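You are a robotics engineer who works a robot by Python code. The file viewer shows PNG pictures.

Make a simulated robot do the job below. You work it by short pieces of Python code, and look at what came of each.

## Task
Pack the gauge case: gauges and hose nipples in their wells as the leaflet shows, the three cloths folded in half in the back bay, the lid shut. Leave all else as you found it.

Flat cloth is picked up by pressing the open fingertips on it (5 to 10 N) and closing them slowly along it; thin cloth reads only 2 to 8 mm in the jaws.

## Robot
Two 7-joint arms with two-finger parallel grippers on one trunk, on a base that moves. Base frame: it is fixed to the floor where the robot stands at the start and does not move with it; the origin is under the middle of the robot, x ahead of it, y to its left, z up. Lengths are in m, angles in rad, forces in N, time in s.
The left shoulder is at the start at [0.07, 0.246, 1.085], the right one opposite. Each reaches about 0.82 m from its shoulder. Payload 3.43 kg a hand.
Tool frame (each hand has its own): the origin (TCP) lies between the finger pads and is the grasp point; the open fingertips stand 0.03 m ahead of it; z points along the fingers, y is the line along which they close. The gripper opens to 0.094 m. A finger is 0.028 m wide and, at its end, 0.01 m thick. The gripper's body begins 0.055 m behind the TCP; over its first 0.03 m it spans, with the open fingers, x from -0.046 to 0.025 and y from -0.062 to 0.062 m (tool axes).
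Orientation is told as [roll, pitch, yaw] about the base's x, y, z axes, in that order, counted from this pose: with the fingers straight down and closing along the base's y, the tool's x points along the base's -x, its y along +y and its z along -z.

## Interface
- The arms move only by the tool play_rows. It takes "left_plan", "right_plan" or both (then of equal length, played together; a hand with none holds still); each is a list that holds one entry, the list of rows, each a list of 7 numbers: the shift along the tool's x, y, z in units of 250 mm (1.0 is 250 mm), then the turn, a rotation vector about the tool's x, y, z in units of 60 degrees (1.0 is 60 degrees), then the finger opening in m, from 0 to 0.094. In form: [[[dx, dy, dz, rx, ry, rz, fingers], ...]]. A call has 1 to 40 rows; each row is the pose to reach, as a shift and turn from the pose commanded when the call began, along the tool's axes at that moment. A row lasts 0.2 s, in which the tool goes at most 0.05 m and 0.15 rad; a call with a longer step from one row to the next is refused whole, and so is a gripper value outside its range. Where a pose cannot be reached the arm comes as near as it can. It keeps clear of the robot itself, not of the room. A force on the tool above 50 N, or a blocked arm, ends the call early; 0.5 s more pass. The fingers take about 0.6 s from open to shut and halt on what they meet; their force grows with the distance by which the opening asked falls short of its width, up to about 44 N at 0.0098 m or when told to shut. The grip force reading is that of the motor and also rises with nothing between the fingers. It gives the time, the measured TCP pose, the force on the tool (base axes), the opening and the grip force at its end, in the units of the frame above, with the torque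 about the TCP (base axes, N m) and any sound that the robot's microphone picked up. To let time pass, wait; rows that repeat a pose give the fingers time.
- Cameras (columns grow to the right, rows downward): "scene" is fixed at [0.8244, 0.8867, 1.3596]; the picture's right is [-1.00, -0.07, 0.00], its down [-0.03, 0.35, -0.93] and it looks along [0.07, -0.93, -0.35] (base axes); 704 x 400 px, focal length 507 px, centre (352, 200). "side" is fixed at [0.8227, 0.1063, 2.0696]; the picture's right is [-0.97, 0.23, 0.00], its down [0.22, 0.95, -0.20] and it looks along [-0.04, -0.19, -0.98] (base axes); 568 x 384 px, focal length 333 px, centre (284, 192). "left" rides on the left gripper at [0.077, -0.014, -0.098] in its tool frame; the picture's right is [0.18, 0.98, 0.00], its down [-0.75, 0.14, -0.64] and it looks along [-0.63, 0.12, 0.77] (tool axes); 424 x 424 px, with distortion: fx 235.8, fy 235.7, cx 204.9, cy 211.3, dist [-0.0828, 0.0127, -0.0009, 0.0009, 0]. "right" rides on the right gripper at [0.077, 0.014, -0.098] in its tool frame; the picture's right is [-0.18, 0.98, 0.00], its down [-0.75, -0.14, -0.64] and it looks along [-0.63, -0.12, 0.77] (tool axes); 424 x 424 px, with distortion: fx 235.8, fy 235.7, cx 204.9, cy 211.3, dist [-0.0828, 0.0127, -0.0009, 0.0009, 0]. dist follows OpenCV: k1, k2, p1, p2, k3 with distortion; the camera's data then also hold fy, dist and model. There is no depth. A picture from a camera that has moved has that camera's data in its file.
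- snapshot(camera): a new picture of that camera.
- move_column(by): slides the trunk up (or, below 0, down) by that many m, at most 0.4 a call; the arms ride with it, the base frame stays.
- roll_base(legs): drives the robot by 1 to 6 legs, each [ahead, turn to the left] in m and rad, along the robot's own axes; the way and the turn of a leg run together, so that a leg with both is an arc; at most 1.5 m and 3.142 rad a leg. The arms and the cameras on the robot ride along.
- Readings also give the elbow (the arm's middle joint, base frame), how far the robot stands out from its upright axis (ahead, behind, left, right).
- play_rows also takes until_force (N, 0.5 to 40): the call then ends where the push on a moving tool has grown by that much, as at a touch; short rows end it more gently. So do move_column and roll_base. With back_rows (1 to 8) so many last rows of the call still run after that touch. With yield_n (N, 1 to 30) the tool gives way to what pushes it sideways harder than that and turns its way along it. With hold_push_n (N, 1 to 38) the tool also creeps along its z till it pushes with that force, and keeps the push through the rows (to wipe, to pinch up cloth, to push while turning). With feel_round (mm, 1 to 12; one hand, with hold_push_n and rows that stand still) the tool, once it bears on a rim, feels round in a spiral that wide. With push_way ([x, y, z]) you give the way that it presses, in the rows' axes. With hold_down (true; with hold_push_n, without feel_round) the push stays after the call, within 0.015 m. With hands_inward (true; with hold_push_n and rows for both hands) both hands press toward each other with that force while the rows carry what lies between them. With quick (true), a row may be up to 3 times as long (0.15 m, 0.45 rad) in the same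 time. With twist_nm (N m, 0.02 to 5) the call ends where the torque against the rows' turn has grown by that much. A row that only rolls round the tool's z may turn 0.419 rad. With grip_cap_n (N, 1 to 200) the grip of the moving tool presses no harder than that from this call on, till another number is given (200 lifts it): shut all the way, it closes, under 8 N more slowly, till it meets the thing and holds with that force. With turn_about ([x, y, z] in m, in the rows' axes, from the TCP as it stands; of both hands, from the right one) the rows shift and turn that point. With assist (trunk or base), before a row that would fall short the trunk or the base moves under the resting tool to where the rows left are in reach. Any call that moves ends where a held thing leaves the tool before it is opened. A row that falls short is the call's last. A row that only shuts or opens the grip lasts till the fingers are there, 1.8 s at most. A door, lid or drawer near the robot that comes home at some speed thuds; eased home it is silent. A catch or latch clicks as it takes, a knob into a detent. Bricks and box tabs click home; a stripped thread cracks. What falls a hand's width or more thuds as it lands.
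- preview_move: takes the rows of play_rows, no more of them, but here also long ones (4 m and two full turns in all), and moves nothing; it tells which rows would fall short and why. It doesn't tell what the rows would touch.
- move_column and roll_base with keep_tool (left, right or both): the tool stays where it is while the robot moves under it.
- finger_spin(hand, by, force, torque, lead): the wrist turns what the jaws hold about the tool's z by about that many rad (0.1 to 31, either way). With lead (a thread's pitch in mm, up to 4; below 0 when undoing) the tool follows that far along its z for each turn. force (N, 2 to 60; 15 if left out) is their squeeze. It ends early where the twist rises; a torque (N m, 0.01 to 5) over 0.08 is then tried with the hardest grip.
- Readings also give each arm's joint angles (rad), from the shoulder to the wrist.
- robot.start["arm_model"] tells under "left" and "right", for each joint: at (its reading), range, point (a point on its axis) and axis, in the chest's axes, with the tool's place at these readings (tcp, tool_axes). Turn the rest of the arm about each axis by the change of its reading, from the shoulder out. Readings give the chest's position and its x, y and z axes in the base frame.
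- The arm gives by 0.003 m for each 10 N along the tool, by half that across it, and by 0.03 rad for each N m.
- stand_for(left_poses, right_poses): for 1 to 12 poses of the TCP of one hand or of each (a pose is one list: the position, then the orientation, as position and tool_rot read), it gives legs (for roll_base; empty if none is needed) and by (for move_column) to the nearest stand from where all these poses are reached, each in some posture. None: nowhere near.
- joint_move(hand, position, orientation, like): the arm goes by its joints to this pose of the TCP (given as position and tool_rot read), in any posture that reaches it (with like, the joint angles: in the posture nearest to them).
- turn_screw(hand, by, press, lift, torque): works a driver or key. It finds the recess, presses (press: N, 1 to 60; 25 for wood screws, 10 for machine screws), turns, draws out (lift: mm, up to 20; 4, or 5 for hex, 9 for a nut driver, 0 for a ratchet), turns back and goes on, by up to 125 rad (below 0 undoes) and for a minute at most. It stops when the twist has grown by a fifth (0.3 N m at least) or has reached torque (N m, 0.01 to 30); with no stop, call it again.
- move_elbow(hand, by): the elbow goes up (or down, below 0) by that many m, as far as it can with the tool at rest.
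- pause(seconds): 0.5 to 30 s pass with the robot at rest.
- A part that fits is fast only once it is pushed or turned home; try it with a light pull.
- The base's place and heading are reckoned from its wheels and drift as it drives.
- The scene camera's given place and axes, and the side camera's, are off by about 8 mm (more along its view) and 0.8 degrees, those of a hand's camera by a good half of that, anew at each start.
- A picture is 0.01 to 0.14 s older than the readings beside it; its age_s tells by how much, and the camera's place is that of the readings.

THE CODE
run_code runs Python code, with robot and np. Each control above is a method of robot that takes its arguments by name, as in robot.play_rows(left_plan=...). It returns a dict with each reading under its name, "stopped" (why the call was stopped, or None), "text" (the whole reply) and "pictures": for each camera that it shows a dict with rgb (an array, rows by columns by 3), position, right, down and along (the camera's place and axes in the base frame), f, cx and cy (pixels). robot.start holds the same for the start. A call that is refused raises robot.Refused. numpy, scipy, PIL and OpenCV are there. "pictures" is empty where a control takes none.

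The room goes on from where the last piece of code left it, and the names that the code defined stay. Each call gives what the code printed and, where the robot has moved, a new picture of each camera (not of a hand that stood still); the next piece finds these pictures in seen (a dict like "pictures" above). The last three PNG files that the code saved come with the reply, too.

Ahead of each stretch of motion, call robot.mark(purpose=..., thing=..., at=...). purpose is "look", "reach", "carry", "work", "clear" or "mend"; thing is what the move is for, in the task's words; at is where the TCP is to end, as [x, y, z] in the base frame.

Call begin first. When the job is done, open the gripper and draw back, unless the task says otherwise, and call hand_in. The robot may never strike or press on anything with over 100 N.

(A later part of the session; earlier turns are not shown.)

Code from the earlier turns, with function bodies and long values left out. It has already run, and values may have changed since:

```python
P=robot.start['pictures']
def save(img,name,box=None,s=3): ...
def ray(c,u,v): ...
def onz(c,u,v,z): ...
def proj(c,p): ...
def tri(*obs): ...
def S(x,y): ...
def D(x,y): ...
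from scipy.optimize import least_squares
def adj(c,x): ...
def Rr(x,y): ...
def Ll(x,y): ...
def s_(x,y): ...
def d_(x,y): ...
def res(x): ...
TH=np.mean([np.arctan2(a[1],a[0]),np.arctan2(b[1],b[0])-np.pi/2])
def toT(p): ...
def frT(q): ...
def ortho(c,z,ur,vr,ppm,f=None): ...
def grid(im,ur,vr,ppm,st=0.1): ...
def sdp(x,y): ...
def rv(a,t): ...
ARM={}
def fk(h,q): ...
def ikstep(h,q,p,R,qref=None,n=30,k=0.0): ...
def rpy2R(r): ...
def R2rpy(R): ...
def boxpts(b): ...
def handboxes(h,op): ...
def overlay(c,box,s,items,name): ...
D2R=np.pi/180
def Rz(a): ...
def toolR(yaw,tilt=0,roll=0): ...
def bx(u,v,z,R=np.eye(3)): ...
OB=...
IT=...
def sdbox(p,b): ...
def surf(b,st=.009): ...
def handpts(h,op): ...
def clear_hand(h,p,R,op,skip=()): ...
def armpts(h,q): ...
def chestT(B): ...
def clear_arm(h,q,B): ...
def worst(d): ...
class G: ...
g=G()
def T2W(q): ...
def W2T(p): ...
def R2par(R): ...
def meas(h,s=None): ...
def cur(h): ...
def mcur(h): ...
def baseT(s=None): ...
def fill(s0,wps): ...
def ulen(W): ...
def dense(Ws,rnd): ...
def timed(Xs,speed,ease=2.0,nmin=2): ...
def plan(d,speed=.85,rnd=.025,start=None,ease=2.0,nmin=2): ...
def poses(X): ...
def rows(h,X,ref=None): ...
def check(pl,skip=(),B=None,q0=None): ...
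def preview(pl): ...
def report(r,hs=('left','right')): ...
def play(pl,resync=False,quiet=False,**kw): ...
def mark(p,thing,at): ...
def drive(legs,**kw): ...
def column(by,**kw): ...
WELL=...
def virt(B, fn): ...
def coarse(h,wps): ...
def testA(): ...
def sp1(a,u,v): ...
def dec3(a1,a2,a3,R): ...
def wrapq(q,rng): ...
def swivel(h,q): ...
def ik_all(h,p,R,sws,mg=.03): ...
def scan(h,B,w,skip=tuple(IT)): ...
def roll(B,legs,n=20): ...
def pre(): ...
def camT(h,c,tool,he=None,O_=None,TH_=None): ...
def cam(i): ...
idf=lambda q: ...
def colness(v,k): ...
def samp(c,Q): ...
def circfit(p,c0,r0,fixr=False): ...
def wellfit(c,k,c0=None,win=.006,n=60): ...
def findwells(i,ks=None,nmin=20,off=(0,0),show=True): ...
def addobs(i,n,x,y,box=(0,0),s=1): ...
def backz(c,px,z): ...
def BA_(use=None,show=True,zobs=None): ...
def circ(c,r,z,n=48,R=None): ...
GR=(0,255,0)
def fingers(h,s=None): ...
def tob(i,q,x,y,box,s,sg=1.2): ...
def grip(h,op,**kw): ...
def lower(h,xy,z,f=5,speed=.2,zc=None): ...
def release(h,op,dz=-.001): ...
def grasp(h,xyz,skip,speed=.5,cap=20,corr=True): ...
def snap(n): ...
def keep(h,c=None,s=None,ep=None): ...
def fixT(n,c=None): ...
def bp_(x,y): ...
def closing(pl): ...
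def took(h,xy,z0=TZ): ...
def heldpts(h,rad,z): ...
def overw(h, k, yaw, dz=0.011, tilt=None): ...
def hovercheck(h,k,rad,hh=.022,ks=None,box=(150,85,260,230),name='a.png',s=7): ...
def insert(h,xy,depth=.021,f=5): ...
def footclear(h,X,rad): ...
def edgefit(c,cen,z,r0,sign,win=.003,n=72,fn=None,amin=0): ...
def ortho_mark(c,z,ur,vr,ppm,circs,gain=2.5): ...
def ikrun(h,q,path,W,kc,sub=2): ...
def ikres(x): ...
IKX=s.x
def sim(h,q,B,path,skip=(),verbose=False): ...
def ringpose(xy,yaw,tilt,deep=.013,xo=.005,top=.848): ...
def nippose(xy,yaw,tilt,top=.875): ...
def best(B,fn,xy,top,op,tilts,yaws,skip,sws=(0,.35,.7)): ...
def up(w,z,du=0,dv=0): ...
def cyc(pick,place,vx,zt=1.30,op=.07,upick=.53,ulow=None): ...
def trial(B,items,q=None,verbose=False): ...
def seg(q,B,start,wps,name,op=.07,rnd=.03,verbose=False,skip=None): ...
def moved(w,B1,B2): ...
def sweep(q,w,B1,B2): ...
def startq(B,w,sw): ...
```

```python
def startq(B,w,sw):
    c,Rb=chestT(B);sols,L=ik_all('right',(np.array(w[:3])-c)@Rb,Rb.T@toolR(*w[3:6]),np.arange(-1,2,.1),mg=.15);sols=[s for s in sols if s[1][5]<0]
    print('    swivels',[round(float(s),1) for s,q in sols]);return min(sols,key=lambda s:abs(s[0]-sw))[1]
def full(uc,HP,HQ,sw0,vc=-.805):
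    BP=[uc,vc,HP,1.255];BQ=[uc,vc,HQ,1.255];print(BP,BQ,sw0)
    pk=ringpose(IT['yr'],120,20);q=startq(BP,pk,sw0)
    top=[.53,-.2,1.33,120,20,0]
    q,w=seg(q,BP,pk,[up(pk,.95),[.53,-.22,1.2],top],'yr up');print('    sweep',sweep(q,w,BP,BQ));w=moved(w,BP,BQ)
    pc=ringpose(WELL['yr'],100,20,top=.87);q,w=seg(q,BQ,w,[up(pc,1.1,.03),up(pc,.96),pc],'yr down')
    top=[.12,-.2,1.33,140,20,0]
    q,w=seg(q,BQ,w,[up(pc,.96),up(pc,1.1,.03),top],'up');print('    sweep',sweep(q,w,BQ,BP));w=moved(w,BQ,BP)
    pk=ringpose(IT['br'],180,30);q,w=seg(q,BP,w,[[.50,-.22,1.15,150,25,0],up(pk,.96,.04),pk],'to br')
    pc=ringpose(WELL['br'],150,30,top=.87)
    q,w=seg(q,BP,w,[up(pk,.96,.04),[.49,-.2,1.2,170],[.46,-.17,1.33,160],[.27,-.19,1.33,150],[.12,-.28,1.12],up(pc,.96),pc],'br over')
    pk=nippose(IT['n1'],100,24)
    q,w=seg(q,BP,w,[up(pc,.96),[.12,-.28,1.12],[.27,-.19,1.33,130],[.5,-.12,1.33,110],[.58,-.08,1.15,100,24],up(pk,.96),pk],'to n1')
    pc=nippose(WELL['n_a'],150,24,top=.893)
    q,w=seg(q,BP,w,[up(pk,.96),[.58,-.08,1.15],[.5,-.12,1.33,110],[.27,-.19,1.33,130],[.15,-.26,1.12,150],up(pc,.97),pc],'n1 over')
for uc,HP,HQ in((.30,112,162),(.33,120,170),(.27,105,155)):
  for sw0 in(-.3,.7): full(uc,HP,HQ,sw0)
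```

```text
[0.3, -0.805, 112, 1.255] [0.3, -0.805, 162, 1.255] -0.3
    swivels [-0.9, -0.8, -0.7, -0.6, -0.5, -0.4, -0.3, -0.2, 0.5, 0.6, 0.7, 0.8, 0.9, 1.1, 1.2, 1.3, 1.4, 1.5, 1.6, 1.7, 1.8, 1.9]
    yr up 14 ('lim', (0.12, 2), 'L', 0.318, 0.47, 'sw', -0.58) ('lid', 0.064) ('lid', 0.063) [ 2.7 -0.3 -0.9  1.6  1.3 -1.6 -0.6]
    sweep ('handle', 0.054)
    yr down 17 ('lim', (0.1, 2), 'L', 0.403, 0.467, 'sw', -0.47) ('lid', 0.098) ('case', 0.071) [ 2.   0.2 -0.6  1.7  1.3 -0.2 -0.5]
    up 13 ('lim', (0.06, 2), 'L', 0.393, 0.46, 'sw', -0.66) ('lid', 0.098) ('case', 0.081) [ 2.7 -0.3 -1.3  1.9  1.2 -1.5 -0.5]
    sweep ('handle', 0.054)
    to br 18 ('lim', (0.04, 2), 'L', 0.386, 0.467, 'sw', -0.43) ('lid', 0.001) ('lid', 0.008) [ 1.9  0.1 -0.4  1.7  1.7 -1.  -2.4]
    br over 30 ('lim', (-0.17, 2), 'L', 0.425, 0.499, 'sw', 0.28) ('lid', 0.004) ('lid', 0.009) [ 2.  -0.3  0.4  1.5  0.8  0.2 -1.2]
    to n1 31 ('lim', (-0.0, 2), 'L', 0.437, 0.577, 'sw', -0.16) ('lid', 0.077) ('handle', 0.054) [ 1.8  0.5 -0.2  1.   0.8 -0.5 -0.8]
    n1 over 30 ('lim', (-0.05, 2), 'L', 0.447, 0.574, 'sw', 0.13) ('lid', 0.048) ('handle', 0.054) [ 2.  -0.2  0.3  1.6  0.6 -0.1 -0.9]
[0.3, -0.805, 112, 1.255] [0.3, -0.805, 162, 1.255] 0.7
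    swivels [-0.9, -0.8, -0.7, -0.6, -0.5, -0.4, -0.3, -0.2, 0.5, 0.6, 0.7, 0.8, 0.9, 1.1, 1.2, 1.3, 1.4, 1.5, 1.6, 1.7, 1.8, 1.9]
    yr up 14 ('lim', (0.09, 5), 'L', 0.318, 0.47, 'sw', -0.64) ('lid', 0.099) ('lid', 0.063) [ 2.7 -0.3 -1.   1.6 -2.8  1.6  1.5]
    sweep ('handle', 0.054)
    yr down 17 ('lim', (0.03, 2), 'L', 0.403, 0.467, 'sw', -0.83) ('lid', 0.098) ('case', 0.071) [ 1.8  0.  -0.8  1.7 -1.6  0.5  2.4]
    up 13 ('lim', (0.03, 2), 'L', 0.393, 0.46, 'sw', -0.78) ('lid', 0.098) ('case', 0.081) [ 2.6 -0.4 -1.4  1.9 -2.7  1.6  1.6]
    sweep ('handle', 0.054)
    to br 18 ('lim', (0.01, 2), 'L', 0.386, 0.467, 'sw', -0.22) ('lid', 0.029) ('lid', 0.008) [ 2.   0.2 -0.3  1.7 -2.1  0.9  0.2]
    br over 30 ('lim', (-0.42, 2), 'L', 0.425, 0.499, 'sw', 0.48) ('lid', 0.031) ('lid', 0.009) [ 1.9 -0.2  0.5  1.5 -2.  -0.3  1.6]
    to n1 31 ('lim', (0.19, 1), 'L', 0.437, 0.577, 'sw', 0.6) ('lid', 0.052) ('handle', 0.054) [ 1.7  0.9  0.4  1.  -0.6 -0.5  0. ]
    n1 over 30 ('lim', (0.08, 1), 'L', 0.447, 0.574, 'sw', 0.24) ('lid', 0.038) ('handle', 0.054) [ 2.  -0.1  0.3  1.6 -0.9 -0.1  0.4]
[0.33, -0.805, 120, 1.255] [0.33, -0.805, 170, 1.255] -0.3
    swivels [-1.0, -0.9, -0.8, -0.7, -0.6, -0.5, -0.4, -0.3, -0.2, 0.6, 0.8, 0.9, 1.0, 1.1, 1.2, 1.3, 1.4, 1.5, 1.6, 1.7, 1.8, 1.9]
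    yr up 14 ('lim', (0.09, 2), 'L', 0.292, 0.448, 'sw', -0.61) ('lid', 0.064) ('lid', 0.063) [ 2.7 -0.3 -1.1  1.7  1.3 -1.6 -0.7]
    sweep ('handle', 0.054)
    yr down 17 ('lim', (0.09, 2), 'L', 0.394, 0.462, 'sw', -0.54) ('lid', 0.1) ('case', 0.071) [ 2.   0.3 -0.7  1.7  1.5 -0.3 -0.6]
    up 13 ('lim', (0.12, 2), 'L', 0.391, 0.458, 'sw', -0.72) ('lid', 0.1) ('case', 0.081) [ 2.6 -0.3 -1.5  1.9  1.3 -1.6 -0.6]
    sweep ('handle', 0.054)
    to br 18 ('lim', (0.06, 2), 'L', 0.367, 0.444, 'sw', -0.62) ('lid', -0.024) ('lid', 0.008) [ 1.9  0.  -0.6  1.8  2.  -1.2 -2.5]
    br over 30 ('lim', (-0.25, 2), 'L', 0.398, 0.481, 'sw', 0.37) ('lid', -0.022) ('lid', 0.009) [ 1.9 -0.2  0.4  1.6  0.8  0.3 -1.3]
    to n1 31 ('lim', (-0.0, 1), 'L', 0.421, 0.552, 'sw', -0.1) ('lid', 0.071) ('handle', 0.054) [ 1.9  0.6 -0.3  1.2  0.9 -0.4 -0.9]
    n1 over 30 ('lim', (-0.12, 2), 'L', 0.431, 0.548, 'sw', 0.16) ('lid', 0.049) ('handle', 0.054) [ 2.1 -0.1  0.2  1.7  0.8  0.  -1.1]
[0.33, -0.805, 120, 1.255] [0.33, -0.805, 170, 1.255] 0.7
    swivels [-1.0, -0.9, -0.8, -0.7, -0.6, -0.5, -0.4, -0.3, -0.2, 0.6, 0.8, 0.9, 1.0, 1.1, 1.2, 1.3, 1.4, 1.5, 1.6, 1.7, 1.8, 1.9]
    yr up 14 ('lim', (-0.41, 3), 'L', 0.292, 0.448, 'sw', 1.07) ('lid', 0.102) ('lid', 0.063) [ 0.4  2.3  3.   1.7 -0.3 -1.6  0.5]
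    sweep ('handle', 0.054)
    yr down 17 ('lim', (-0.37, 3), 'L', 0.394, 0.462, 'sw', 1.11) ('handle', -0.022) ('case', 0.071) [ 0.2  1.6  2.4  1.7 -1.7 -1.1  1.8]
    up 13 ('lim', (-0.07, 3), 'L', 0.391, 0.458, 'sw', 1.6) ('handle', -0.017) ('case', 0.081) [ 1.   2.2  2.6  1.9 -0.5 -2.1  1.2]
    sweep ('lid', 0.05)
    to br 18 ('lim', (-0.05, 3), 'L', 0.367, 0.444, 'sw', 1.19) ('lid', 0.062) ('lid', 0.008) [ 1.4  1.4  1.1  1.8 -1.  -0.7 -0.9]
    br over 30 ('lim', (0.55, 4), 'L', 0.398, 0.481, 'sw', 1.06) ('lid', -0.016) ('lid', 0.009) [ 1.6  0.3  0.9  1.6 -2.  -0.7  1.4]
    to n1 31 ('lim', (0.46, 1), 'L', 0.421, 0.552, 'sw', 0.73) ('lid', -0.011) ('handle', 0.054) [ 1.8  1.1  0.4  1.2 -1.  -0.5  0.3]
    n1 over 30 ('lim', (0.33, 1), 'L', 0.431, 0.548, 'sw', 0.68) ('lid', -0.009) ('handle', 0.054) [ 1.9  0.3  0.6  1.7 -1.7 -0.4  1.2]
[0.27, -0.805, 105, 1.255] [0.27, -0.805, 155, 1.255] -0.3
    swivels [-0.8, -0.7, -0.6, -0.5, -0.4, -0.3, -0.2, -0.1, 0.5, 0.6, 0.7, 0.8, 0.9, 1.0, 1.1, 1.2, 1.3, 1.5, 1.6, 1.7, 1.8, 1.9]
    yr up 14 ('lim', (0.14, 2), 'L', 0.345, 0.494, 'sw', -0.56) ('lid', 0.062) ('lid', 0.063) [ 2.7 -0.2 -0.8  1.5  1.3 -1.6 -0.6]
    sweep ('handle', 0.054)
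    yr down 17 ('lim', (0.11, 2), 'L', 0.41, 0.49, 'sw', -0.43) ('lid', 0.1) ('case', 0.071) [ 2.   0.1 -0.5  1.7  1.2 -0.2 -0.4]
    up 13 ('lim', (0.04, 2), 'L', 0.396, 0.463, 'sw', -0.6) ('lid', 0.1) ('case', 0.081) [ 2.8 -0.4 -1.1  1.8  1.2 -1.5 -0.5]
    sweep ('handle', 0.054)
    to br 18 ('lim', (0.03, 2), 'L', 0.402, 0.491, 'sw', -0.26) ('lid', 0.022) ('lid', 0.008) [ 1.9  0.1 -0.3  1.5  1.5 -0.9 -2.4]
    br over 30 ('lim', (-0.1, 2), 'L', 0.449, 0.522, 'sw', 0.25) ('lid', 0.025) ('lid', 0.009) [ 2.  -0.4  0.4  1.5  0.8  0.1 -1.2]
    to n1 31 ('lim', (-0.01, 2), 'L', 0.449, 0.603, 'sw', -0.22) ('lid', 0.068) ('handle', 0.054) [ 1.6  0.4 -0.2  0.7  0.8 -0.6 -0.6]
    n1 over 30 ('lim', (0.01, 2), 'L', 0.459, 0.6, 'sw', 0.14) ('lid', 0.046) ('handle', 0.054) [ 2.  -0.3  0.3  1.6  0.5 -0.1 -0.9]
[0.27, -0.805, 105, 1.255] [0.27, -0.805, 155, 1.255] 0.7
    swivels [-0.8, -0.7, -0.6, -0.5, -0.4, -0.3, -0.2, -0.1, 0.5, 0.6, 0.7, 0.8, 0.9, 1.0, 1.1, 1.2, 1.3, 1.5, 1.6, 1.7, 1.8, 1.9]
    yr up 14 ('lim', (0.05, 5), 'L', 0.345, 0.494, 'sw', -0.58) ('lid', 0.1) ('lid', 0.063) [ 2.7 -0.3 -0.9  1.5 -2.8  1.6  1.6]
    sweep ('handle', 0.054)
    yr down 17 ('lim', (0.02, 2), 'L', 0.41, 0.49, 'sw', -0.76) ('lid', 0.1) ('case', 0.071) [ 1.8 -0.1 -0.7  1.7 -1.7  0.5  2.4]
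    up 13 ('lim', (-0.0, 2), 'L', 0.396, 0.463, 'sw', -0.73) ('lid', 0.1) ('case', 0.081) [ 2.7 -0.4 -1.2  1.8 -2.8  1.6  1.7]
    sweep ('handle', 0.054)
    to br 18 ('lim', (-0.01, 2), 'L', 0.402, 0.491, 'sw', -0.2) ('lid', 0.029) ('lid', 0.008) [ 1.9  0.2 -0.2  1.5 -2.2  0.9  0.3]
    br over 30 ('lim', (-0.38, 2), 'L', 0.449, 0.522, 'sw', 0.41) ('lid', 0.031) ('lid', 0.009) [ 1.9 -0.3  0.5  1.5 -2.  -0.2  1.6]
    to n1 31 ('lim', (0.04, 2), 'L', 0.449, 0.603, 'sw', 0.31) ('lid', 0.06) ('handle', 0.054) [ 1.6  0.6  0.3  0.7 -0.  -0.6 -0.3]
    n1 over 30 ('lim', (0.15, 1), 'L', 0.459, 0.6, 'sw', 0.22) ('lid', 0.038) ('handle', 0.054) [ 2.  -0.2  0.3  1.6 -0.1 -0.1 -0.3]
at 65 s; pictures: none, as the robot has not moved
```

```python
def seg(h,q,B,start,wps,name,op=.07,rnd=.02,verbose=False,skip=None):
    X=plan({h:wps},start={h:np.r_[start[:6],op]},rnd=rnd)[h]
    Q,e,wa,wh=sim(h,q,B,poses(X),tuple(k for k in IT if k in('br','yr','rr','n1','n2')) if skip is None else skip,verbose);print('   ',name,len(X),e,wa,wh,Q[-1].round(1));return Q[-1],X[-1]
def fullB(uc,z,vf=-.885,vn=-.805):
    BF=[uc,vf,90,z];BN=[uc,vn,90,z];print(BF);B0=baseT();B0[3]=z
    h='right';q=np.array(g.st['right_joint angles']);w=cur(h);w[2]+=z-baseT()[3];w=moved(w,B0,BF);print('    start',np.round(w,2))
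    pk=ringpose(IT['br'],180,30)
    q,w=seg(h,q,BF,w,[[.53,-.38,.99,170,28,0],up(pk,.94,.045),pk],'to br')
    pc=ringpose(WELL['br'],140,30,top=.87)
    q,w=seg(h,q,BF,w,[up(pk,.9,.045),[.5,-.3,.95],[.48,-.48,.96,165],[.3,-.49,.96,150],[pc[0]+.03,pc[1]-.03,.95,140],pc],'br to well')
    pk=ringpose(IT['yr'],130,0)
    q,w=seg(h,q,BF,w,[[pc[0]+.02,pc[1]-.02,.95],[.3,-.49,.96,135,15],[.5,-.49,.96,130,0],up(pk,.93),pk],'to yr')
    rl=ringpose((.22,-.46),100,0)
    q,w=seg(h,q,BF,w,[up(pk,.93),[.5,-.49,.95],[.3,-.49,.95,105],up(rl,.92),rl],'yr relay')
    q,w=seg(h,q,BF,w,[up(rl,.95),[.3,-.49,.96],[.52,-.49,.96,110,10],[.53,-.3,.95,110,15]],'back');w=moved(w,BF,BN)
    pk=ringpose(IT['rr'],110,15);q,w=seg(h,q,BN,w,[up(pk,.93),pk],'to rr')
    rl=ringpose((.22,-.46),110,15)
    q,w=seg(h,q,BN,w,[up(pk,.93),[.52,-.3,.95],[.49,-.48,.95,110,0],[.3,-.485,.95,110,0],up(rl,.92),rl],'rr relay')
    pk=nippose(IT['n1'],90,30)
    q,w=seg(h,q,BN,w,[up(rl,.95),[.3,-.485,.95,110,0],[.5,-.48,.95,100,0],[.56,-.3,.97,95,20],up(pk,.94,0,-.03),pk],'to n1')
    q,w=seg(h,q,BN,w,[up(pk,.96,-.01,-.03)],'n1 up');w=moved(w,BN,BF)
    pc=nippose(WELL['n_a'],125,30,top=.893)
    q,w=seg(h,q,BF,w,[[.53,-.3,.97],[.49,-.48,.97,110],[.3,-.49,.97,125],up(pc,.96),pc],'n1 to well')
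    pk=nippose(IT['n2'],95,20)
    q,w=seg(h,q,BF,w,[up(pc,.96),[.3,-.49,.97,115,20],[.5,-.48,.97,100],up(pk,.94),pk],'to n2')
    pc=nippose(WELL['n_b'],125,20,top=.893)
    q,w=seg(h,q,BF,w,[up(pk,.95),[.49,-.48,.97,110],[.3,-.49,.97,125],up(pc,.96),pc],'n2 to well')
fullB(.28,1.085);fullB(.25,1.085);fullB(.28,1.13)
```

```text
[0.28, -0.885, 90, 1.085]
    start [  0.65  -0.43   1.02 177.86  20.    -0.  ]
    to br 11 ('lim', (0.05, 1), 'L', 0.436, 0.578, 'sw', 0.2) ('lid', 0.062) ('lid', 0.01) [ 2.   0.1  0.2  1.   0.7 -1.2 -1.4]
    br to well 21 ('lim', (-0.31, 2), 'L', 0.301, 0.577, 'sw', -0.1) ('lid', 0.062) ('lid', 0.013) [ 2.2 -0.7  0.3  1.   0.4 -0.6 -0.1]
    to yr 20 ('lim', (-0.25, 2), 'L', 0.329, 0.57, 'sw', 0.29) ('lid', 0.052) ('gr_', 0.037) [ 2.2  0.2  0.2  1.4 -0.1 -1.1 -0.2]
    yr relay 16 ('lim', (-0.06, 2), 'L', 0.337, 0.517, 'sw', 0.02) ('lid', 0.042) ('n3', 0.04) [ 2.5 -0.4  0.6  1.6  0.2 -0.9  0.8]
    back 16 ('lim', (-0.03, 1), 'L', 0.306, 0.474, 'sw', 0.6) ('lid', 0.049) ('lid', 0.045) [ 2.5  0.5  0.4  1.6 -0.5 -0.9  0.3]
    to rr 6 ('lim', (0.52, 1), 'L', 0.481, 0.572, 'sw', 0.5) ('lid', 0.079) ('lid', 0.067) [ 2.   0.3  0.4  1.  -0.3 -1.   0.1]
    rr relay 20 ('lim', (-0.12, 1), 'L', 0.271, 0.572, 'sw', -0.0) ('lid', 0.034) ('lid', 0.035) [ 2.8 -0.4  0.8  2.1 -0.3 -0.4  1. ]
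    to n1 22 ('lim', (-0.07, 1), 'L', 0.266, 0.599, 'sw', 0.58) ('lid', 0.035) ('lid', 0.036) [ 1.9  0.3  0.5  0.8 -0.5 -0.8  0.3]
    n1 up 5 ('lim', (0.75, 2), 'L', 0.568, 0.596, 'sw', 0.53) ('lid', 0.13) ('table', 0.09) [ 2.2  0.4  0.4  1.1 -0.5 -0.8  0.4]
    n1 to well 22 ('lim', (-0.17, 1), 'L', 0.254, 0.558, 'sw', 0.41) ('lid', 0.036) ('bp_', 0.02) [ 2.1 -0.3  0.7  1.1 -0.6 -0.6  0.6]
    to n2 22 ('lim', (-0.08, 1), 'L', 0.283, 0.557, 'sw', 0.59) ('lid', 0.035) ('bp_', 0.02) [ 2.2  0.5  0.4  1.3 -0.5 -0.8  0.3]
    n2 to well 22 ('lim', (-0.07, 1), 'L', 0.284, 0.56, 'sw', 0.49) ('lid', 0.048) ('lid', 0.044) [ 2.1 -0.3  0.8  1.1 -0.5 -0.9  0.7]
[0.25, -0.885, 90, 1.085]
    start [  0.62  -0.43   1.02 177.86  20.    -0.  ]
    to br 11 ('lim', (0.05, 1), 'L', 0.441, 0.579, 'sw', 0.2) ('lid', 0.062) ('lid', 0.01) [ 2.   0.1  0.2  1.   0.7 -1.3 -1.5]
    br to well 21 ('lim', (-0.26, 2), 'L', 0.295, 0.578, 'sw', -0.12) ('lid', 0.062) ('lid', 0.013) [ 2.3 -0.6  0.4  1.2  0.5 -0.6 -0.3]
    to yr 20 ('lim', (-0.21, 2), 'L', 0.323, 0.55, 'sw', 0.21) ('lid', 0.052) ('gr_', 0.037) [ 2.3  0.2  0.1  1.4  0.  -1.  -0.3]
    yr relay 16 ('lim', (-0.05, 2), 'L', 0.333, 0.518, 'sw', -0.04) ('lid', 0.042) ('n3', 0.04) [ 2.6 -0.4  0.5  1.7  0.3 -0.8  0.7]
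    back 16 ('lim', (-0.09, 1), 'L', 0.305, 0.474, 'sw', 0.55) ('lid', 0.049) ('lid', 0.045) [ 2.5  0.5  0.3  1.6 -0.4 -0.9  0.2]
    to rr 6 ('lim', (0.49, 1), 'L', 0.484, 0.574, 'sw', 0.44) ('lid', 0.079) ('lid', 0.067) [ 2.   0.3  0.3  1.  -0.2 -1.   0. ]
    rr relay 20 ('lim', (-0.17, 1), 'L', 0.264, 0.573, 'sw', -0.06) ('lid', 0.034) ('lid', 0.035) [ 2.9 -0.4  0.8  2.2 -0.2 -0.3  0.8]
    to n1 22 ('lim', (-0.17, 1), 'L', 0.262, 0.604, 'sw', 0.5) ('lid', 0.035) ('lid', 0.036) [ 1.9  0.4  0.4  0.7 -0.3 -0.8  0.2]
    n1 up 5 ('lim', (0.74, 4), 'L', 0.572, 0.601, 'sw', 0.46) ('lid', 0.127) ('table', 0.09) [ 2.2  0.4  0.3  1.  -0.3 -0.8  0.3]
    n1 to well 22 ('lim', (-0.22, 1), 'L', 0.251, 0.562, 'sw', 0.27) ('lid', 0.05) ('bp_', 0.02) [ 2.2 -0.3  0.6  1.3 -0.4 -0.5  0.5]
    to n2 22 ('lim', (-0.16, 1), 'L', 0.278, 0.546, 'sw', 0.5) ('lid', 0.049) ('bp_', 0.02) [ 2.2  0.5  0.3  1.2 -0.4 -0.8  0.2]
    n2 to well 22 ('lim', (-0.16, 1), 'L', 0.282, 0.545, 'sw', 0.32) ('lid', 0.064) ('lid', 0.044) [ 2.2 -0.3  0.6  1.3 -0.3 -0.8  0.5]
[0.28, -0.885, 90, 1.13]
    start [  0.65  -0.43   1.07 177.86  20.    -0.  ]
    to br 12 ('lim', (0.05, 1), 'L', 0.431, 0.584, 'sw', 0.22) ('lid', 0.062) ('lid', 0.01) [ 1.9  0.1  0.2  0.9  0.7 -1.2 -1.5]
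    br to well 21 ('lim', (-0.36, 2), 'L', 0.299, 0.583, 'sw', -0.11) ('lid', 0.062) ('lid', 0.013) [ 2.1 -0.7  0.3  1.   0.5 -0.5 -0.2]
    to yr 20 ('lim', (-0.3, 2), 'L', 0.324, 0.574, 'sw', 0.22) ('lid', 0.052) ('gr_', 0.037) [ 2.2  0.2  0.2  1.4 -0.  -1.  -0.3]
    yr relay 16 ('lim', (-0.13, 2), 'L', 0.333, 0.521, 'sw', -0.01) ('lid', 0.042) ('n3', 0.04) [ 2.4 -0.5  0.5  1.6  0.2 -0.8  0.7]
    back 16 ('lim', (-0.08, 2), 'L', 0.3, 0.478, 'sw', 0.52) ('lid', 0.049) ('lid', 0.045) [ 2.4  0.4  0.3  1.6 -0.5 -0.8  0.3]
    to rr 6 ('lim', (0.58, 1), 'L', 0.479, 0.577, 'sw', 0.45) ('lid', 0.079) ('lid', 0.067) [ 1.9  0.2  0.4  1.  -0.2 -0.9  0.1]
    rr relay 20 ('lim', (-0.16, 2), 'L', 0.265, 0.576, 'sw', -0.09) ('lid', 0.034) ('lid', 0.035) [ 2.8 -0.6  0.8  2.1 -0.2 -0.2  0.9]
    to n1 22 ('lim', (-0.12, 2), 'L', 0.26, 0.604, 'sw', 0.45) ('lid', 0.035) ('lid', 0.036) [ 1.8  0.3  0.4  0.7 -0.4 -0.7  0.2]
    n1 up 5 ('lim', (0.69, 2), 'L', 0.567, 0.601, 'sw', 0.39) ('lid', 0.13) ('table', 0.09) [ 2.1  0.3  0.3  1.1 -0.3 -0.7  0.3]
    n1 to well 22 ('lim', (-0.05, 2), 'L', 0.249, 0.562, 'sw', 0.23) ('lid', 0.05) ('bp_', 0.02) [ 2.1 -0.5  0.5  1.1 -0.4 -0.5  0.5]
    to n2 22 ('lim', (-0.03, 2), 'L', 0.276, 0.56, 'sw', 0.44) ('lid', 0.048) ('bp_', 0.02) [ 2.1  0.4  0.3  1.2 -0.4 -0.7  0.2]
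    n2 to well 22 ('lim', (-0.04, 2), 'L', 0.278, 0.562, 'sw', 0.32) ('lid', 0.062) ('lid', 0.044) [ 2.1 -0.4  0.6  1.1 -0.3 -0.8  0.6]
at 65 s; pictures: none, as the robot has not moved
```

```python
def standS(Su,Sv,H,z):
    o=Rz(H*D2R)@ARM['right']['pt'][1];return [Su-o[0],Sv-o[1],H,z]
def startq(h,B,w,sw):
    c,Rb=chestT(B);sols,L=ik_all(h,(np.array(w[:3])-c)@Rb,Rb.T@toolR(*w[3:6]),np.arange(-1,2,.05),mg=.05);sols=[s for s in sols if s[1][5]<0 and abs(s[1][2])<2]
    return min(sols,key=lambda s:abs(s[0]-sw))[1]
def direct(BF,sw):
    print(np.round(BF,3),sw);h='right';w=[.55,-.42,1.0,170,22,0];q=startq(h,BF,w,sw)
    pk=ringpose(IT['br'],180,30)
    q,w=seg(h,q,BF,w,[up(pk,.94,.045),pk],'to br')
    pc=ringpose(WELL['br'],130,30,top=.87)
    q,w=seg(h,q,BF,w,[up(pk,.9,.045),[.5,-.3,.95],[.49,-.475,.95,150,10],[.3,-.48,.95,130,10],[pc[0]+.03,pc[1]-.04,.94,130,28],pc],'br to well')
    pk=nippose(IT['n2'],80,16)
    q,w=seg(h,q,BF,w,[[pc[0]+.02,pc[1]-.03,.95],[.3,-.48,.95,115,8],[.5,-.475,.95,100],up(pk,.94),pk],'to n2')
    pc=nippose(WELL['n_b'],125,16,top=.893)
    q,w=seg(h,q,BF,w,[up(pk,.95),[.49,-.475,.95,110,8],[.3,-.48,.95,120],up(pc,.945),pc],'n2 to well')
for Su,Sv,H in((.50,-.82,90),(.50,-.82,110),(.46,-.82,110),(.46,-.82,125)):
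    for sw in(.8,1.2): direct(standS(Su,Sv,H,1.085),sw)
```

```text
[ 0.254 -0.89  90.     1.085] 0.8
    to br 9 ('lim', (0.12, 1), 'L', 0.423, 0.583, 'sw', 0.55) ('lid', 0.062) ('lid', 0.01) [ 1.9  0.3  0.5  0.9  0.3 -1.3 -1.3]
    br to well 22 ('lim', (-0.22, 2), 'L', 0.33, 0.583, 'sw', -0.0) ('lid', 0.052) ('lid', 0.013) [ 2.3 -0.6  0.4  1.1  0.1 -0.5  0.2]
    to n2 22 ('lim', (-0.19, 2), 'L', 0.326, 0.561, 'sw', 0.16) ('lid', 0.055) ('lid', 0.039) [ 2.1  0.2  0.   1.1  0.  -0.9  0.3]
    n2 to well 21 ('lim', (-0.01, 2), 'L', 0.326, 0.562, 'sw', 0.24) ('lid', 0.054) ('lid', 0.034) [ 2.2 -0.4  0.6  1.1 -0.1 -0.9  0.5]
[ 0.254 -0.89  90.     1.085] 1.2
    to br 9 ('lim', (0.28, 1), 'L', 0.423, 0.583, 'sw', 0.74) ('lid', 0.062) ('lid', 0.01) [ 1.9  0.4  0.7  0.9  0.1 -1.3 -1.2]
    br to well 22 ('lim', (-0.14, 2), 'L', 0.33, 0.583, 'sw', 0.14) ('lid', 0.052) ('lid', 0.013) [ 2.2 -0.5  0.5  1.1 -0.2 -0.6  0.4]
    to n2 22 ('lim', (-0.12, 2), 'L', 0.326, 0.561, 'sw', 0.26) ('lid', 0.055) ('lid', 0.039) [ 2.1  0.3  0.1  1.1 -0.1 -0.9  0.4]
    n2 to well 21 ('lim', (0.03, 2), 'L', 0.326, 0.562, 'sw', 0.31) ('lid', 0.054) ('lid', 0.034) [ 2.2 -0.4  0.6  1.1 -0.2 -0.9  0.5]
[  0.293  -0.97  110.      1.085] 0.8
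    to br 9 ('lim', (0.1, 1), 'L', 0.423, 0.583, 'sw', -0.06) ('lid', 0.052) ('lid', 0.01) [ 2.   0.3 -0.2  0.9  1.  -1.4 -1.5]
    br to well 22 ('lim', (-0.09, 2), 'L', 0.33, 0.583, 'sw', -0.23) ('lid', 0.052) ('lid', 0.013) [ 2.2 -0.5  0.   1.1  0.5 -0.6 -0. ]
    to n2 22 ('lim', (-0.05, 2), 'L', 0.326, 0.561, 'sw', -0.21) ('lid', 0.055) ('lid', 0.039) [ 2.2  0.3 -0.5  1.1  0.5 -0.9  0.1]
    n2 to well 21 ('lim', (0.02, 1), 'L', 0.326, 0.562, 'sw', -0.14) ('lid', 0.054) ('lid', 0.034) [ 2.2 -0.3  0.1  1.1  0.4 -0.9  0.2]
[  0.293  -0.97  110.      1.085] 1.2
    to br 9 ('lim', (0.66, 4), 'L', 0.423, 0.583, 'sw', 1.5) ('lid', 0.062) ('lid', 0.01) [ 1.5  0.9  1.5  0.9 -0.6 -1.5 -0.8]
    br to well 22 ('lim', (0.28, 4), 'L', 0.33, 0.583, 'sw', 1.16) ('lid', 0.037) ('lid', 0.013) [ 1.7  0.2  1.2  1.1 -1.3 -1.   1. ]
    to n2 22 ('lim', (0.27, 4), 'L', 0.326, 0.561, 'sw', 1.03) ('lid', 0.039) ('lid', 0.039) [ 2.1  1.   0.7  1.1 -0.9 -1.2  0.8]
    n2 to well 21 ('lim', (0.27, 4), 'L', 0.326, 0.562, 'sw', 0.87) ('lid', 0.022) ('lid', 0.034) [ 1.9  0.2  0.9  1.1 -0.8 -1.2  0.8]
[  0.253  -0.97  110.      1.085] 0.8
    to br 9 ('lim', (0.11, 1), 'L', 0.436, 0.586, 'sw', -0.08) ('lid', 0.04) ('lid', 0.01) [ 2.   0.4 -0.2  0.9  1.1 -1.4 -1.6]
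    br to well 22 ('lim', (-0.09, 2), 'L', 0.327, 0.587, 'sw', -0.25) ('lid', 0.045) ('lid', 0.013) [ 2.3 -0.4  0.   1.3  0.7 -0.5 -0.2]
    to n2 22 ('lim', (-0.01, 2), 'L', 0.322, 0.57, 'sw', -0.3) ('lid', 0.055) ('lid', 0.039) [ 2.1  0.4 -0.6  1.1  0.7 -0.9 -0. ]
    n2 to well 21 ('lim', (0.05, 1), 'L', 0.324, 0.569, 'sw', -0.21) ('lid', 0.054) ('lid', 0.034) [ 2.3 -0.3 -0.   1.3  0.5 -0.8  0. ]
[  0.253  -0.97  110.      1.085] 1.2
    to br 9 ('lim', (0.71, 4), 'L', 0.436, 0.586, 'sw', 1.49) ('lid', 0.062) ('lid', 0.01) [ 1.5  0.9  1.5  0.9 -0.6 -1.6 -0.9]
    br to well 22 ('lim', (0.27, 4), 'L', 0.327, 0.587, 'sw', 1.21) ('lid', 0.032) ('lid', 0.013) [ 1.8  0.3  1.2  1.3 -1.4 -1.   1. ]
    to n2 22 ('lim', (0.25, 4), 'L', 0.322, 0.57, 'sw', 1.08) ('lid', 0.033) ('lid', 0.039) [ 2.   1.1  0.7  1.1 -0.9 -1.2  0.7]
    n2 to well 21 ('lim', (0.26, 4), 'L', 0.324, 0.569, 'sw', 0.92) ('lid', 0.021) ('lid', 0.034) [ 2.   0.3  0.9  1.3 -0.8 -1.1  0.8]
[  0.298  -1.018 125.      1.085] 0.8
    to br 9 ('lim', (0.59, 2), 'L', 0.436, 0.586, 'sw', 1.51) ('lid', 0.062) ('lid', 0.01) [ 1.4  1.2  1.6  0.9 -0.6 -1.6 -0.9]
    br to well 22 ('lim', (0.27, 4), 'L', 0.327, 0.587, 'sw', 1.41) ('lid', 0.028) ('lid', 0.013) [ 1.6  0.6  1.4  1.3 -1.5 -1.2  1. ]
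    to n2 22 ('lim', (0.25, 4), 'L', 0.322, 0.57, 'sw', 1.37) ('lid', 0.028) ('lid', 0.039) [ 2.   1.4  0.9  1.1 -1.1 -1.4  0.8]
    n2 to well 21 ('lim', (0.26, 4), 'L', 0.324, 0.569, 'sw', 1.08) ('lid', 0.012) ('lid', 0.034) [ 1.9  0.6  1.   1.3 -1.  -1.2  0.9]
[  0.298  -1.018 125.      1.085] 1.2
    to br 9 ('lim', (0.59, 2), 'L', 0.436, 0.586, 'sw', 1.51) ('lid', 0.062) ('lid', 0.01) [ 1.4  1.2  1.6  0.9 -0.6 -1.6 -0.9]
    br to well 22 ('lim', (0.27, 4), 'L', 0.327, 0.587, 'sw', 1.41) ('lid', 0.028) ('lid', 0.013) [ 1.6  0.6  1.4  1.3 -1.5 -1.2  1. ]
    to n2 22 ('lim', (0.25, 4), 'L', 0.322, 0.57, 'sw', 1.37) ('lid', 0.028) ('lid', 0.039) [ 2.   1.4  0.9  1.1 -1.1 -1.4  0.8]
    n2 to well 21 ('lim', (0.26, 4), 'L', 0.324, 0.569, 'sw', 1.08) ('lid', 0.012) ('lid', 0.034) [ 1.9  0.6  1.   1.3 -1.  -1.2  0.9]
at 65 s; pictures: none, as the robot has not moved
```

```python
BF=standS(.50,-.835,110,1.085);print(BF);B0=baseT()
def rob(B,x,y,z,yaw,tilt=0): c,Rb=chestT(B);p=c+Rb@[x,y,0];return [p[0],p[1],z,B[2]+yaw,tilt,0]
h='right';w0=rob(BF,.40,-.44,1.0,55,20);q0=startq(h,BF,w0,1.3);print(np.round(w0,3),q0,swivel(h,q0));q=q0;w=w0
pk=ringpose(IT['br'],180,30)
q,w=seg(h,q,BF,w,[up(pk,.94,.045),pk],'to br')
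pc=ringpose(WELL['br'],100,30,top=.87)
q,w=seg(h,q,BF,w,[up(pk,.9,.045),[.5,-.3,.95],[.49,-.48,.955,150,10],[.3,-.49,.955,120,10],[pc[0]+.02,pc[1]-.05,.94,100,28],pc],'br to well')
pk=ringpose(IT['yr'],110,0)
q,w=seg(h,q,BF,w,[[pc[0]+.01,pc[1]-.03,.95],[.3,-.49,.955,105,10],[.5,-.48,.955,110,0],up(pk,.93),pk],'to yr')
rl=ringpose((.13,-.465),100,0)
q,w=seg(h,q,BF,w,[up(pk,.93),[.5,-.48,.955],[.3,-.49,.955,100],up(rl,.92),rl],'yr relay')
pk=ringpose(IT['rr'],95,35)
q,w=seg(h,q,BF,w,[up(rl,.93),[.3,-.49,.955],[.5,-.48,.955,100,10],[.53,-.3,.95,95,30],up(pk,.9,0,-.03),pk],'to rr')
rl=ringpose((.2,-.465),110,35)
q,w=seg(h,q,BF,w,[up(pk,.9,0,-.03),[.53,-.3,.95,100,25],[.5,-.48,.955,110,10],[.3,-.49,.955,110,10],up(rl,.92),rl],'rr relay')
b=cur('left');wl=rob(B0,.37,.16,1.02,-25,12)
pl=plan({'left':[[b[0],b[1]+.025,.97],[.17,-.08,1.0,-65,18,0],wl]},rnd=.03)
check(pl,skip=('gr_',));print(preview(pl))
```

```text
[np.float64(0.292520682766641), np.float64(-0.984795904217636), 110, 1.085]
[  0.569  -0.458   1.    165.     20.      0.   ] [ 1.5691  1.7691  1.8435  1.9771 -0.6229 -1.8913 -0.1045] 1.6996709543153765
    to br 10 ('lim', (0.57, 4), 'L', 0.402, 0.598, 'sw', 1.46) ('lid', 0.062) ('lid', 0.01) [ 1.5  0.8  1.5  0.8 -0.5 -1.5 -0.9]
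    br to well 22 ('lim', (0.32, 4), 'L', 0.339, 0.598, 'sw', 1.01) ('lid', 0.061) ('lid', 0.013) [ 1.8 -0.1  1.   0.9 -1.2 -1.2  1.5]
    to yr 20 ('lim', (0.36, 2), 'L', 0.352, 0.584, 'sw', 1.04) ('lid', 0.049) ('lid', 0.044) [ 2.1  1.   0.7  1.3 -0.7 -1.5  0.5]
    yr relay 18 ('lim', (0.38, 1), 'L', 0.361, 0.539, 'sw', 0.72) ('lid', 0.037) ('lid', 0.038) [ 2.   0.1  0.8  1.3 -0.5 -1.3  1.4]
    to rr 21 ('lim', (-0.05, 1), 'L', 0.332, 0.603, 'sw', 0.71) ('lid', 0.049) ('lid', 0.044) [ 1.8  0.6  0.6  0.7 -0.7 -0.7  0.3]
    rr relay 20 ('lim', (-0.27, 1), 'L', 0.329, 0.596, 'sw', 0.21) ('lid', 0.068) ('n3', 0.043) [ 2.5 -0.1  0.4  2.1 -1.8 -0.5  2.3]
  left 13 rows; ik err ('lim', (0.17, 4), 'L', 0.299, 0.341, 'sw', 1.19) arm ('case', 0.14) hand ('bp_', 0.012) q [ 2.52  1.01  1.05  2.35 -0.69 -1.59  1.24]
every row is in reach
at 65 s; pictures: scene, side
```

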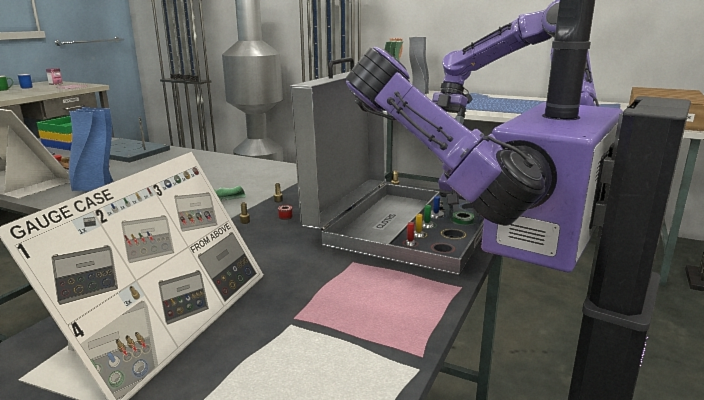

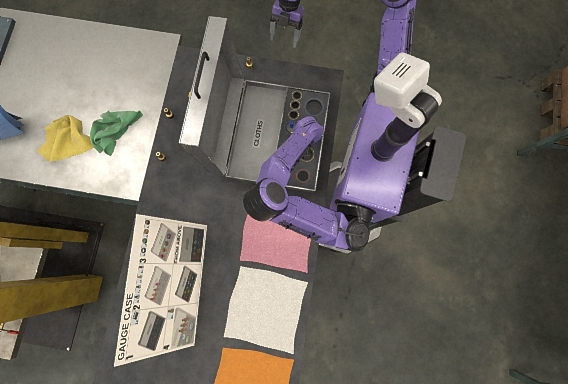

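```python
def swscan(h,B,w):
    c,Rb=chestT(B);sols,L=ik_all(h,(np.array(w[:3])-c)@Rb,Rb.T@toolR(*w[3:6]),np.arange(-.2,2.01,.15),mg=.03)
    print(np.round(w,2),round(L,2),[(round(float(s),2),*q[:3].round(1).tolist()) for s,q in sols if q[5]<0])
swscan('right',B0,cur('right')[:6])
for x_,y_ in((.40,-.34),(.42,-.3),(.38,-.3),(.40,-.38)): swscan('right',BF,rob(BF,x_,y_,1.0,55,10))
```

```text
[ 0.2  -0.5   1.02 80.   20.   -0.  ] 0.44 [(-0.2, 2.8, 0.0, -0.5), (-0.05, 2.8, 0.1, -0.4), (0.1, 2.9, 0.2, -0.4), (0.25, 2.9, 0.3, -0.3), (1.3, 2.9, 1.2, 0.4), (1.45, 2.7, 1.3, 0.6), (1.45, -0.5, 1.8, -2.5), (1.6, 2.3, 1.4, 1.1), (1.6, -0.9, 1.8, -2.0), (1.75, 1.6, 1.4, 1.9), (1.9, 1.1, 1.3, 2.4)]
[  0.48  -0.49   1.   165.    10.     0.  ] 0.35 []
[  0.43  -0.49   1.   165.    10.     0.  ] 0.36 [(1.3, 2.9, 1.2, 0.4), (1.45, 2.7, 1.3, 0.7), (1.45, -0.5, 1.8, -2.4), (1.6, 2.1, 1.4, 1.3), (1.6, -1.0, 1.7, -1.8), (1.75, 1.3, 1.4, 2.2)]
[  0.44  -0.53   1.   165.    10.     0.  ] 0.32 [(1.6, 2.8, 1.5, 0.7), (1.6, -0.4, 1.6, -2.4)]
[  0.51  -0.48   1.   165.    10.     0.  ] 0.36 [(-0.2, 2.9, -0.1, -0.6), (1.75, -0.6, 1.5, -2.2), (1.75, 2.6, 1.6, 0.9)]
at 65 s; pictures: none, as the robot has not moved
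```

```python
qa=np.array(g.st['right_joint angles']);print(np.array([fk('right',qa+(q0-qa)*f)[0] for f in np.linspace(0,1,6)]))
OCT=np.array([[.28,.11],[.12,.255],[-.12,.255],[-.28,.11],[-.28,-.11],[-.12,-.255],[.12,-.255],[.28,-.11]])
OCTD=np.vstack([OCT[i]+(OCT[(i+1)%8]-OCT[i])*f for i in range(8) for f in np.linspace(0,1,10,endpoint=False)])
LOW=[bx((-.02,.63),(-.5,-.455),(0,.8)),bx((-.02,.63),(.9,.945),(0,.8)),bx((.67,2),(-.57,.14),(0,.8)),bx((-.7,1.2),(-2.6,-1.84),(0,1.3))]
COL=surf(((-.27,-.065),(-.125,.125),(.8,.801)),.02);CH=surf(((-.07,.14),(-.16,.16),(-.15,.11)),.03)
def drivecheck(B,legs,qs=None,n=12,ops=None):
    qs=qs or {h:np.array(g.st[h+'_joint angles']) for h in ARM};o={}
    for u,v,H in roll(B,legs,n):
        Bx=[u,v,H,B[3]];c,Rb=chestT(Bx);c0=np.array([u,v,0])
        d={'base':min(sdbox(np.c_[OCTD,np.full(len(OCTD),.2)]@Rb.T+c0,b).min() for b in LOW),'column':sdbox(COL@Rb.T+c0,OB['table']).min(),'chest':min(sdbox(CH@Rb.T+c,b).min() for b in OB.values())}
        for h,q in qs.items():
            t,R,_,_=fk(h,q);a=worst(clear_arm(h,q,Bx));b=worst(clear_hand(h,c+Rb@t,Rb@R,g.op[h]));d[h+' arm '+a[0]]=a[1];d[h+' hand '+b[0]]=b[1]
            P_,r_=armpts(h,q);d['bench']=min(d.get('bench',9),(sdbox(P_@Rb.T+c,LOW[3])-r_).min())
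        for k,x_ in d.items(): o[k]=min(o.get(k,9),round(float(x_),3))
    print('end',np.round([u,v,H],3),{k:x_ for k,x_ in o.items() if x_<.2})
b=cur('left');wl=rob(B0,.39,.16,1.02,-25,10)
pl=plan({'left':[[b[0]-.003,b[1]+.025,.975],[.175,-.08,1.0,-65,18,0],wl]},rnd=.025)
ql=check(pl,skip=('gr_',))
legs1=[[-.24,-82*D2R],[.78,0],[.42,62*D2R]]
drivecheck(B0,legs1,{'left':ql,'right':qa})
E=roll(B0,legs1)[-1]
def solve2(E,T,r2=.12):
    dt=(T[2]-E[2])*D2R
    f=lambda x:[[x[0],x[1]],[r2*abs(dt-x[1]),dt-x[1]]]
    s=least_squares(lambda x:roll(E,f(x))[-1,:2]-T[:2],[.3,0]);return f(s.x)
legs2=solve2(E,BF);print(legs2);drivecheck([*E,1.085],legs2,{'left':ql,'right':q0})
```

```text
[[ 0.4558 -0.3665 -0.0643]
 [ 0.4351 -0.2667 -0.1271]
 [ 0.4179 -0.2215 -0.1366]
 [ 0.4201 -0.24   -0.1256]
 [ 0.4242 -0.3196 -0.1119]
 [ 0.4001 -0.44   -0.0849]]
  left 13 rows; ik err ('lim', (0.23, 4), 'L', 0.316, 0.341, 'sw', 1.17) arm ('lid', 0.134) hand ('bp_', 0.012) q [ 2.49  0.95  1.04  2.26 -0.67 -1.59  1.19]
end [ -0.139  -1.032 -27.862] {'base': 0.071, 'column': 0.174, 'chest': 0.091, 'left arm lid': 0.127, 'left hand rp_': 0.09, 'bench': 0.165, 'right arm lid': 0.188, 'right hand lid': 0.131, 'left hand yp_': 0.086, 'left hand gp_': 0.086, 'left hand bp_': 0.096, 'left hand gr_': 0.131, 'left arm case': 0.18}
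[[np.float64(0.3107347144162761), np.float64(0.24379018948944928)], [np.float64(0.25948237415591746), np.float64(2.1623531179659787)]]
end [  0.293  -0.985 110.   ] {'base': 0.184, 'left arm lid': 0.194, 'bench': 0.08, 'left hand n3': 0.179, 'right arm lid': 0.181, 'right hand lid': 0.148}
at 65 s; pictures: none, as the robot has not moved
```

```python
legs1=[[-.27,-82*D2R],[.76,0]];drivecheck(B0,legs1,{'left':ql,'right':qa})
r=play(pl)
mark('reach','ring gauges behind the lid',w0)
r=drive(legs1)
```

```text
end [ -0.364  -0.649 -89.862] {'base': 0.089, 'column': 0.192, 'chest': 0.091, 'left arm lid': 0.134, 'left hand rp_': 0.089, 'right arm lid': 0.188, 'right hand lid': 0.131, 'left hand yp_': 0.086, 'left hand gp_': 0.086, 'left hand bp_': 0.104, 'left hand gr_': 0.122, 'left arm case': 0.185}
left at [  0.2046   0.0305   1.0203 -32.744    9.9695   0.1146   0.0656] cmd-meas [ 0.0011 -0.0008 -0.0003 -0.1178  0.0305 -0.1146] F [-0.2 -0.4  0.2] grip 0.2 q [2.69, 0.864, 0.833, 2.262, -0.623, -1.447, 1.077]
t 68.6 base [-0.2026 -0.0754 -7.8619  1.0843] {"left joints allow a turn about the tool's z of": [5.061, -2.094]}
left at [  -0.2101   -1.0376    1.0198 -114.677     9.9122    0.1146    0.0656] cmd-meas [-0.0006 -0.0012 -0.0003 -0.1178  0.0305 -0.1147] F [0.1 0.  0.3] grip 0.1 q [2.691, 0.862, 0.833, 2.262, -0.621, -1.447, 1.077]
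right at [-0.7369 -1.1065  1.0197 -2.2627 19.9962  0.1719  0.0754] cmd-meas [ 0.0011 -0.0007 -0.0004  0.3297  0.0041 -0.1146] F [ 0.2  1.2 -0.2] grip 0.1 q [2.941, 0.45, -0.236, 1.777, 0.335, -1.356, -1.447]
t 76.0 base [ -0.3719  -0.6497 -89.817    1.0843] {'cut short': 'leg 1'}
at 76 s; pictures: scene, right, left, side
```

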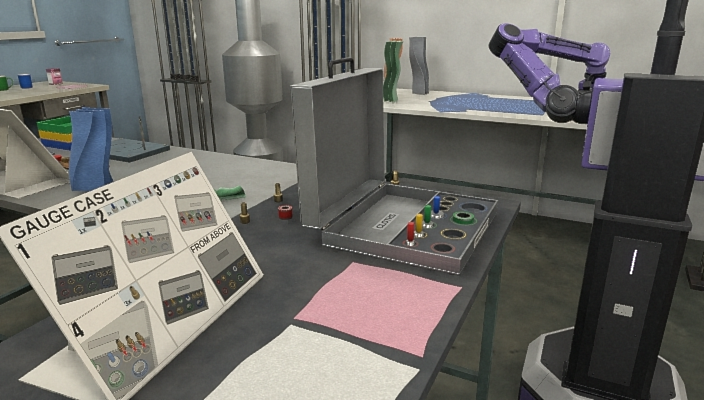

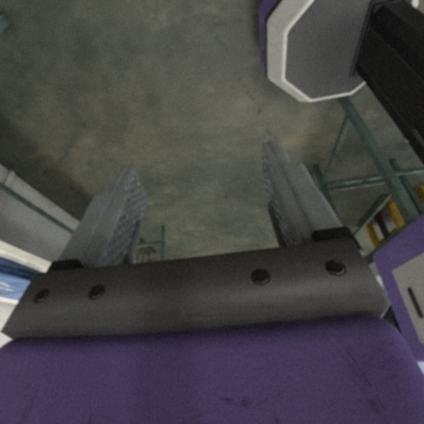

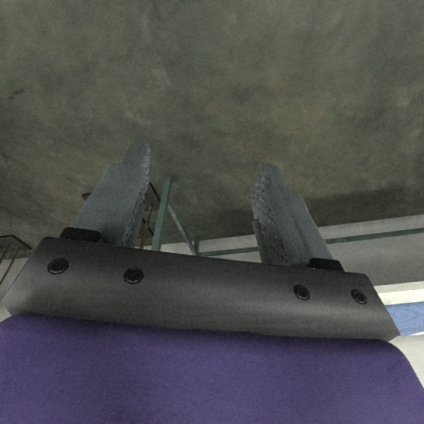

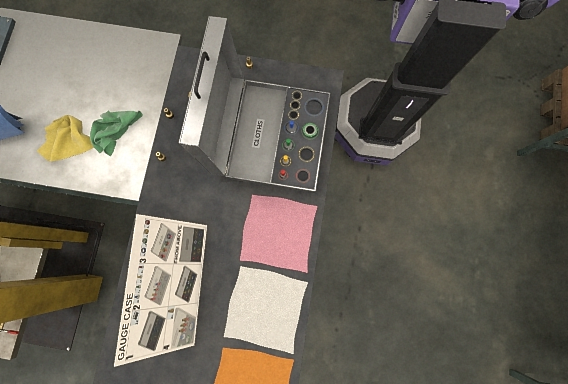

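```python
print(r['text'])
B1=baseT();c,Rb=chestT(B1);c0=np.array([B1[0],B1[1],0])
its=[(np.c_[OCT,np.full(8,z)]@Rb.T+c0,col,True) for z,col in((.2,GR),)]
cs=fixT('side');overlay(cs,(310,0,510,190),6,its,'a.png')
overlay(fixT('scene'),(460,200,704,400),5,its,'b.png')
cs0=fixT('side',P['side']);B00=np.r_[toT([0,0,0])[:2],-TH/D2R,1.085];c,Rb=chestT(B00)
overlay(cs0,(350,140,500,270),6,[(np.c_[OCT,np.full(8,.2)]@Rb.T+[c[0],c[1],0],GR,True)],'c.png')
```

```text
clock: 76.0
left_position: [0.0463, -0.9673, 1.0198]
left_tool_rot: [0.002, -0.173, -2.409]
left_force: [0.1, 0.0, 0.3]
left_wrist_torque: [-0.03, 0.0, 0.02]
left_opening: 0.0656
left_grasp_force: 0.1
left_joint angles: [2.691, 0.862, 0.833, 2.262, -0.621, -1.447, 1.077]
left_elbow: [0.398, -0.887, 1.26]
right_position: [-0.4647, -0.8218, 1.0197]
right_tool_rot: [0.003, -0.349, -0.447]
right_force: [0.7, 1.0, -0.2]
right_wrist_torque: [-0.15, 0.11, -0.07]
right_opening: 0.0754
right_grasp_force: 0.1
right_joint angles: [2.941, 0.45, -0.236, 1.777, 0.335, -1.356, -1.447]
right_elbow: [-0.355, -0.534, 1.331]
trunk travel left (down, up): [-0.664, 0.176]
robot x, y, heading: [0.0501, -0.5476, -1.973]
stands out: [0.51, 0.27, 0.53, 0.5]
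chest position: [0.0515, -0.547, 1.0843]
chest axes: [[-0.3934, -0.9194, -0.0012], [0.9194, -0.3934, 0.0001], [-0.0005, -0.0011, 1.0]]
cut short: leg 1
at 76 s; pictures: a.png, b.png, c.png
```

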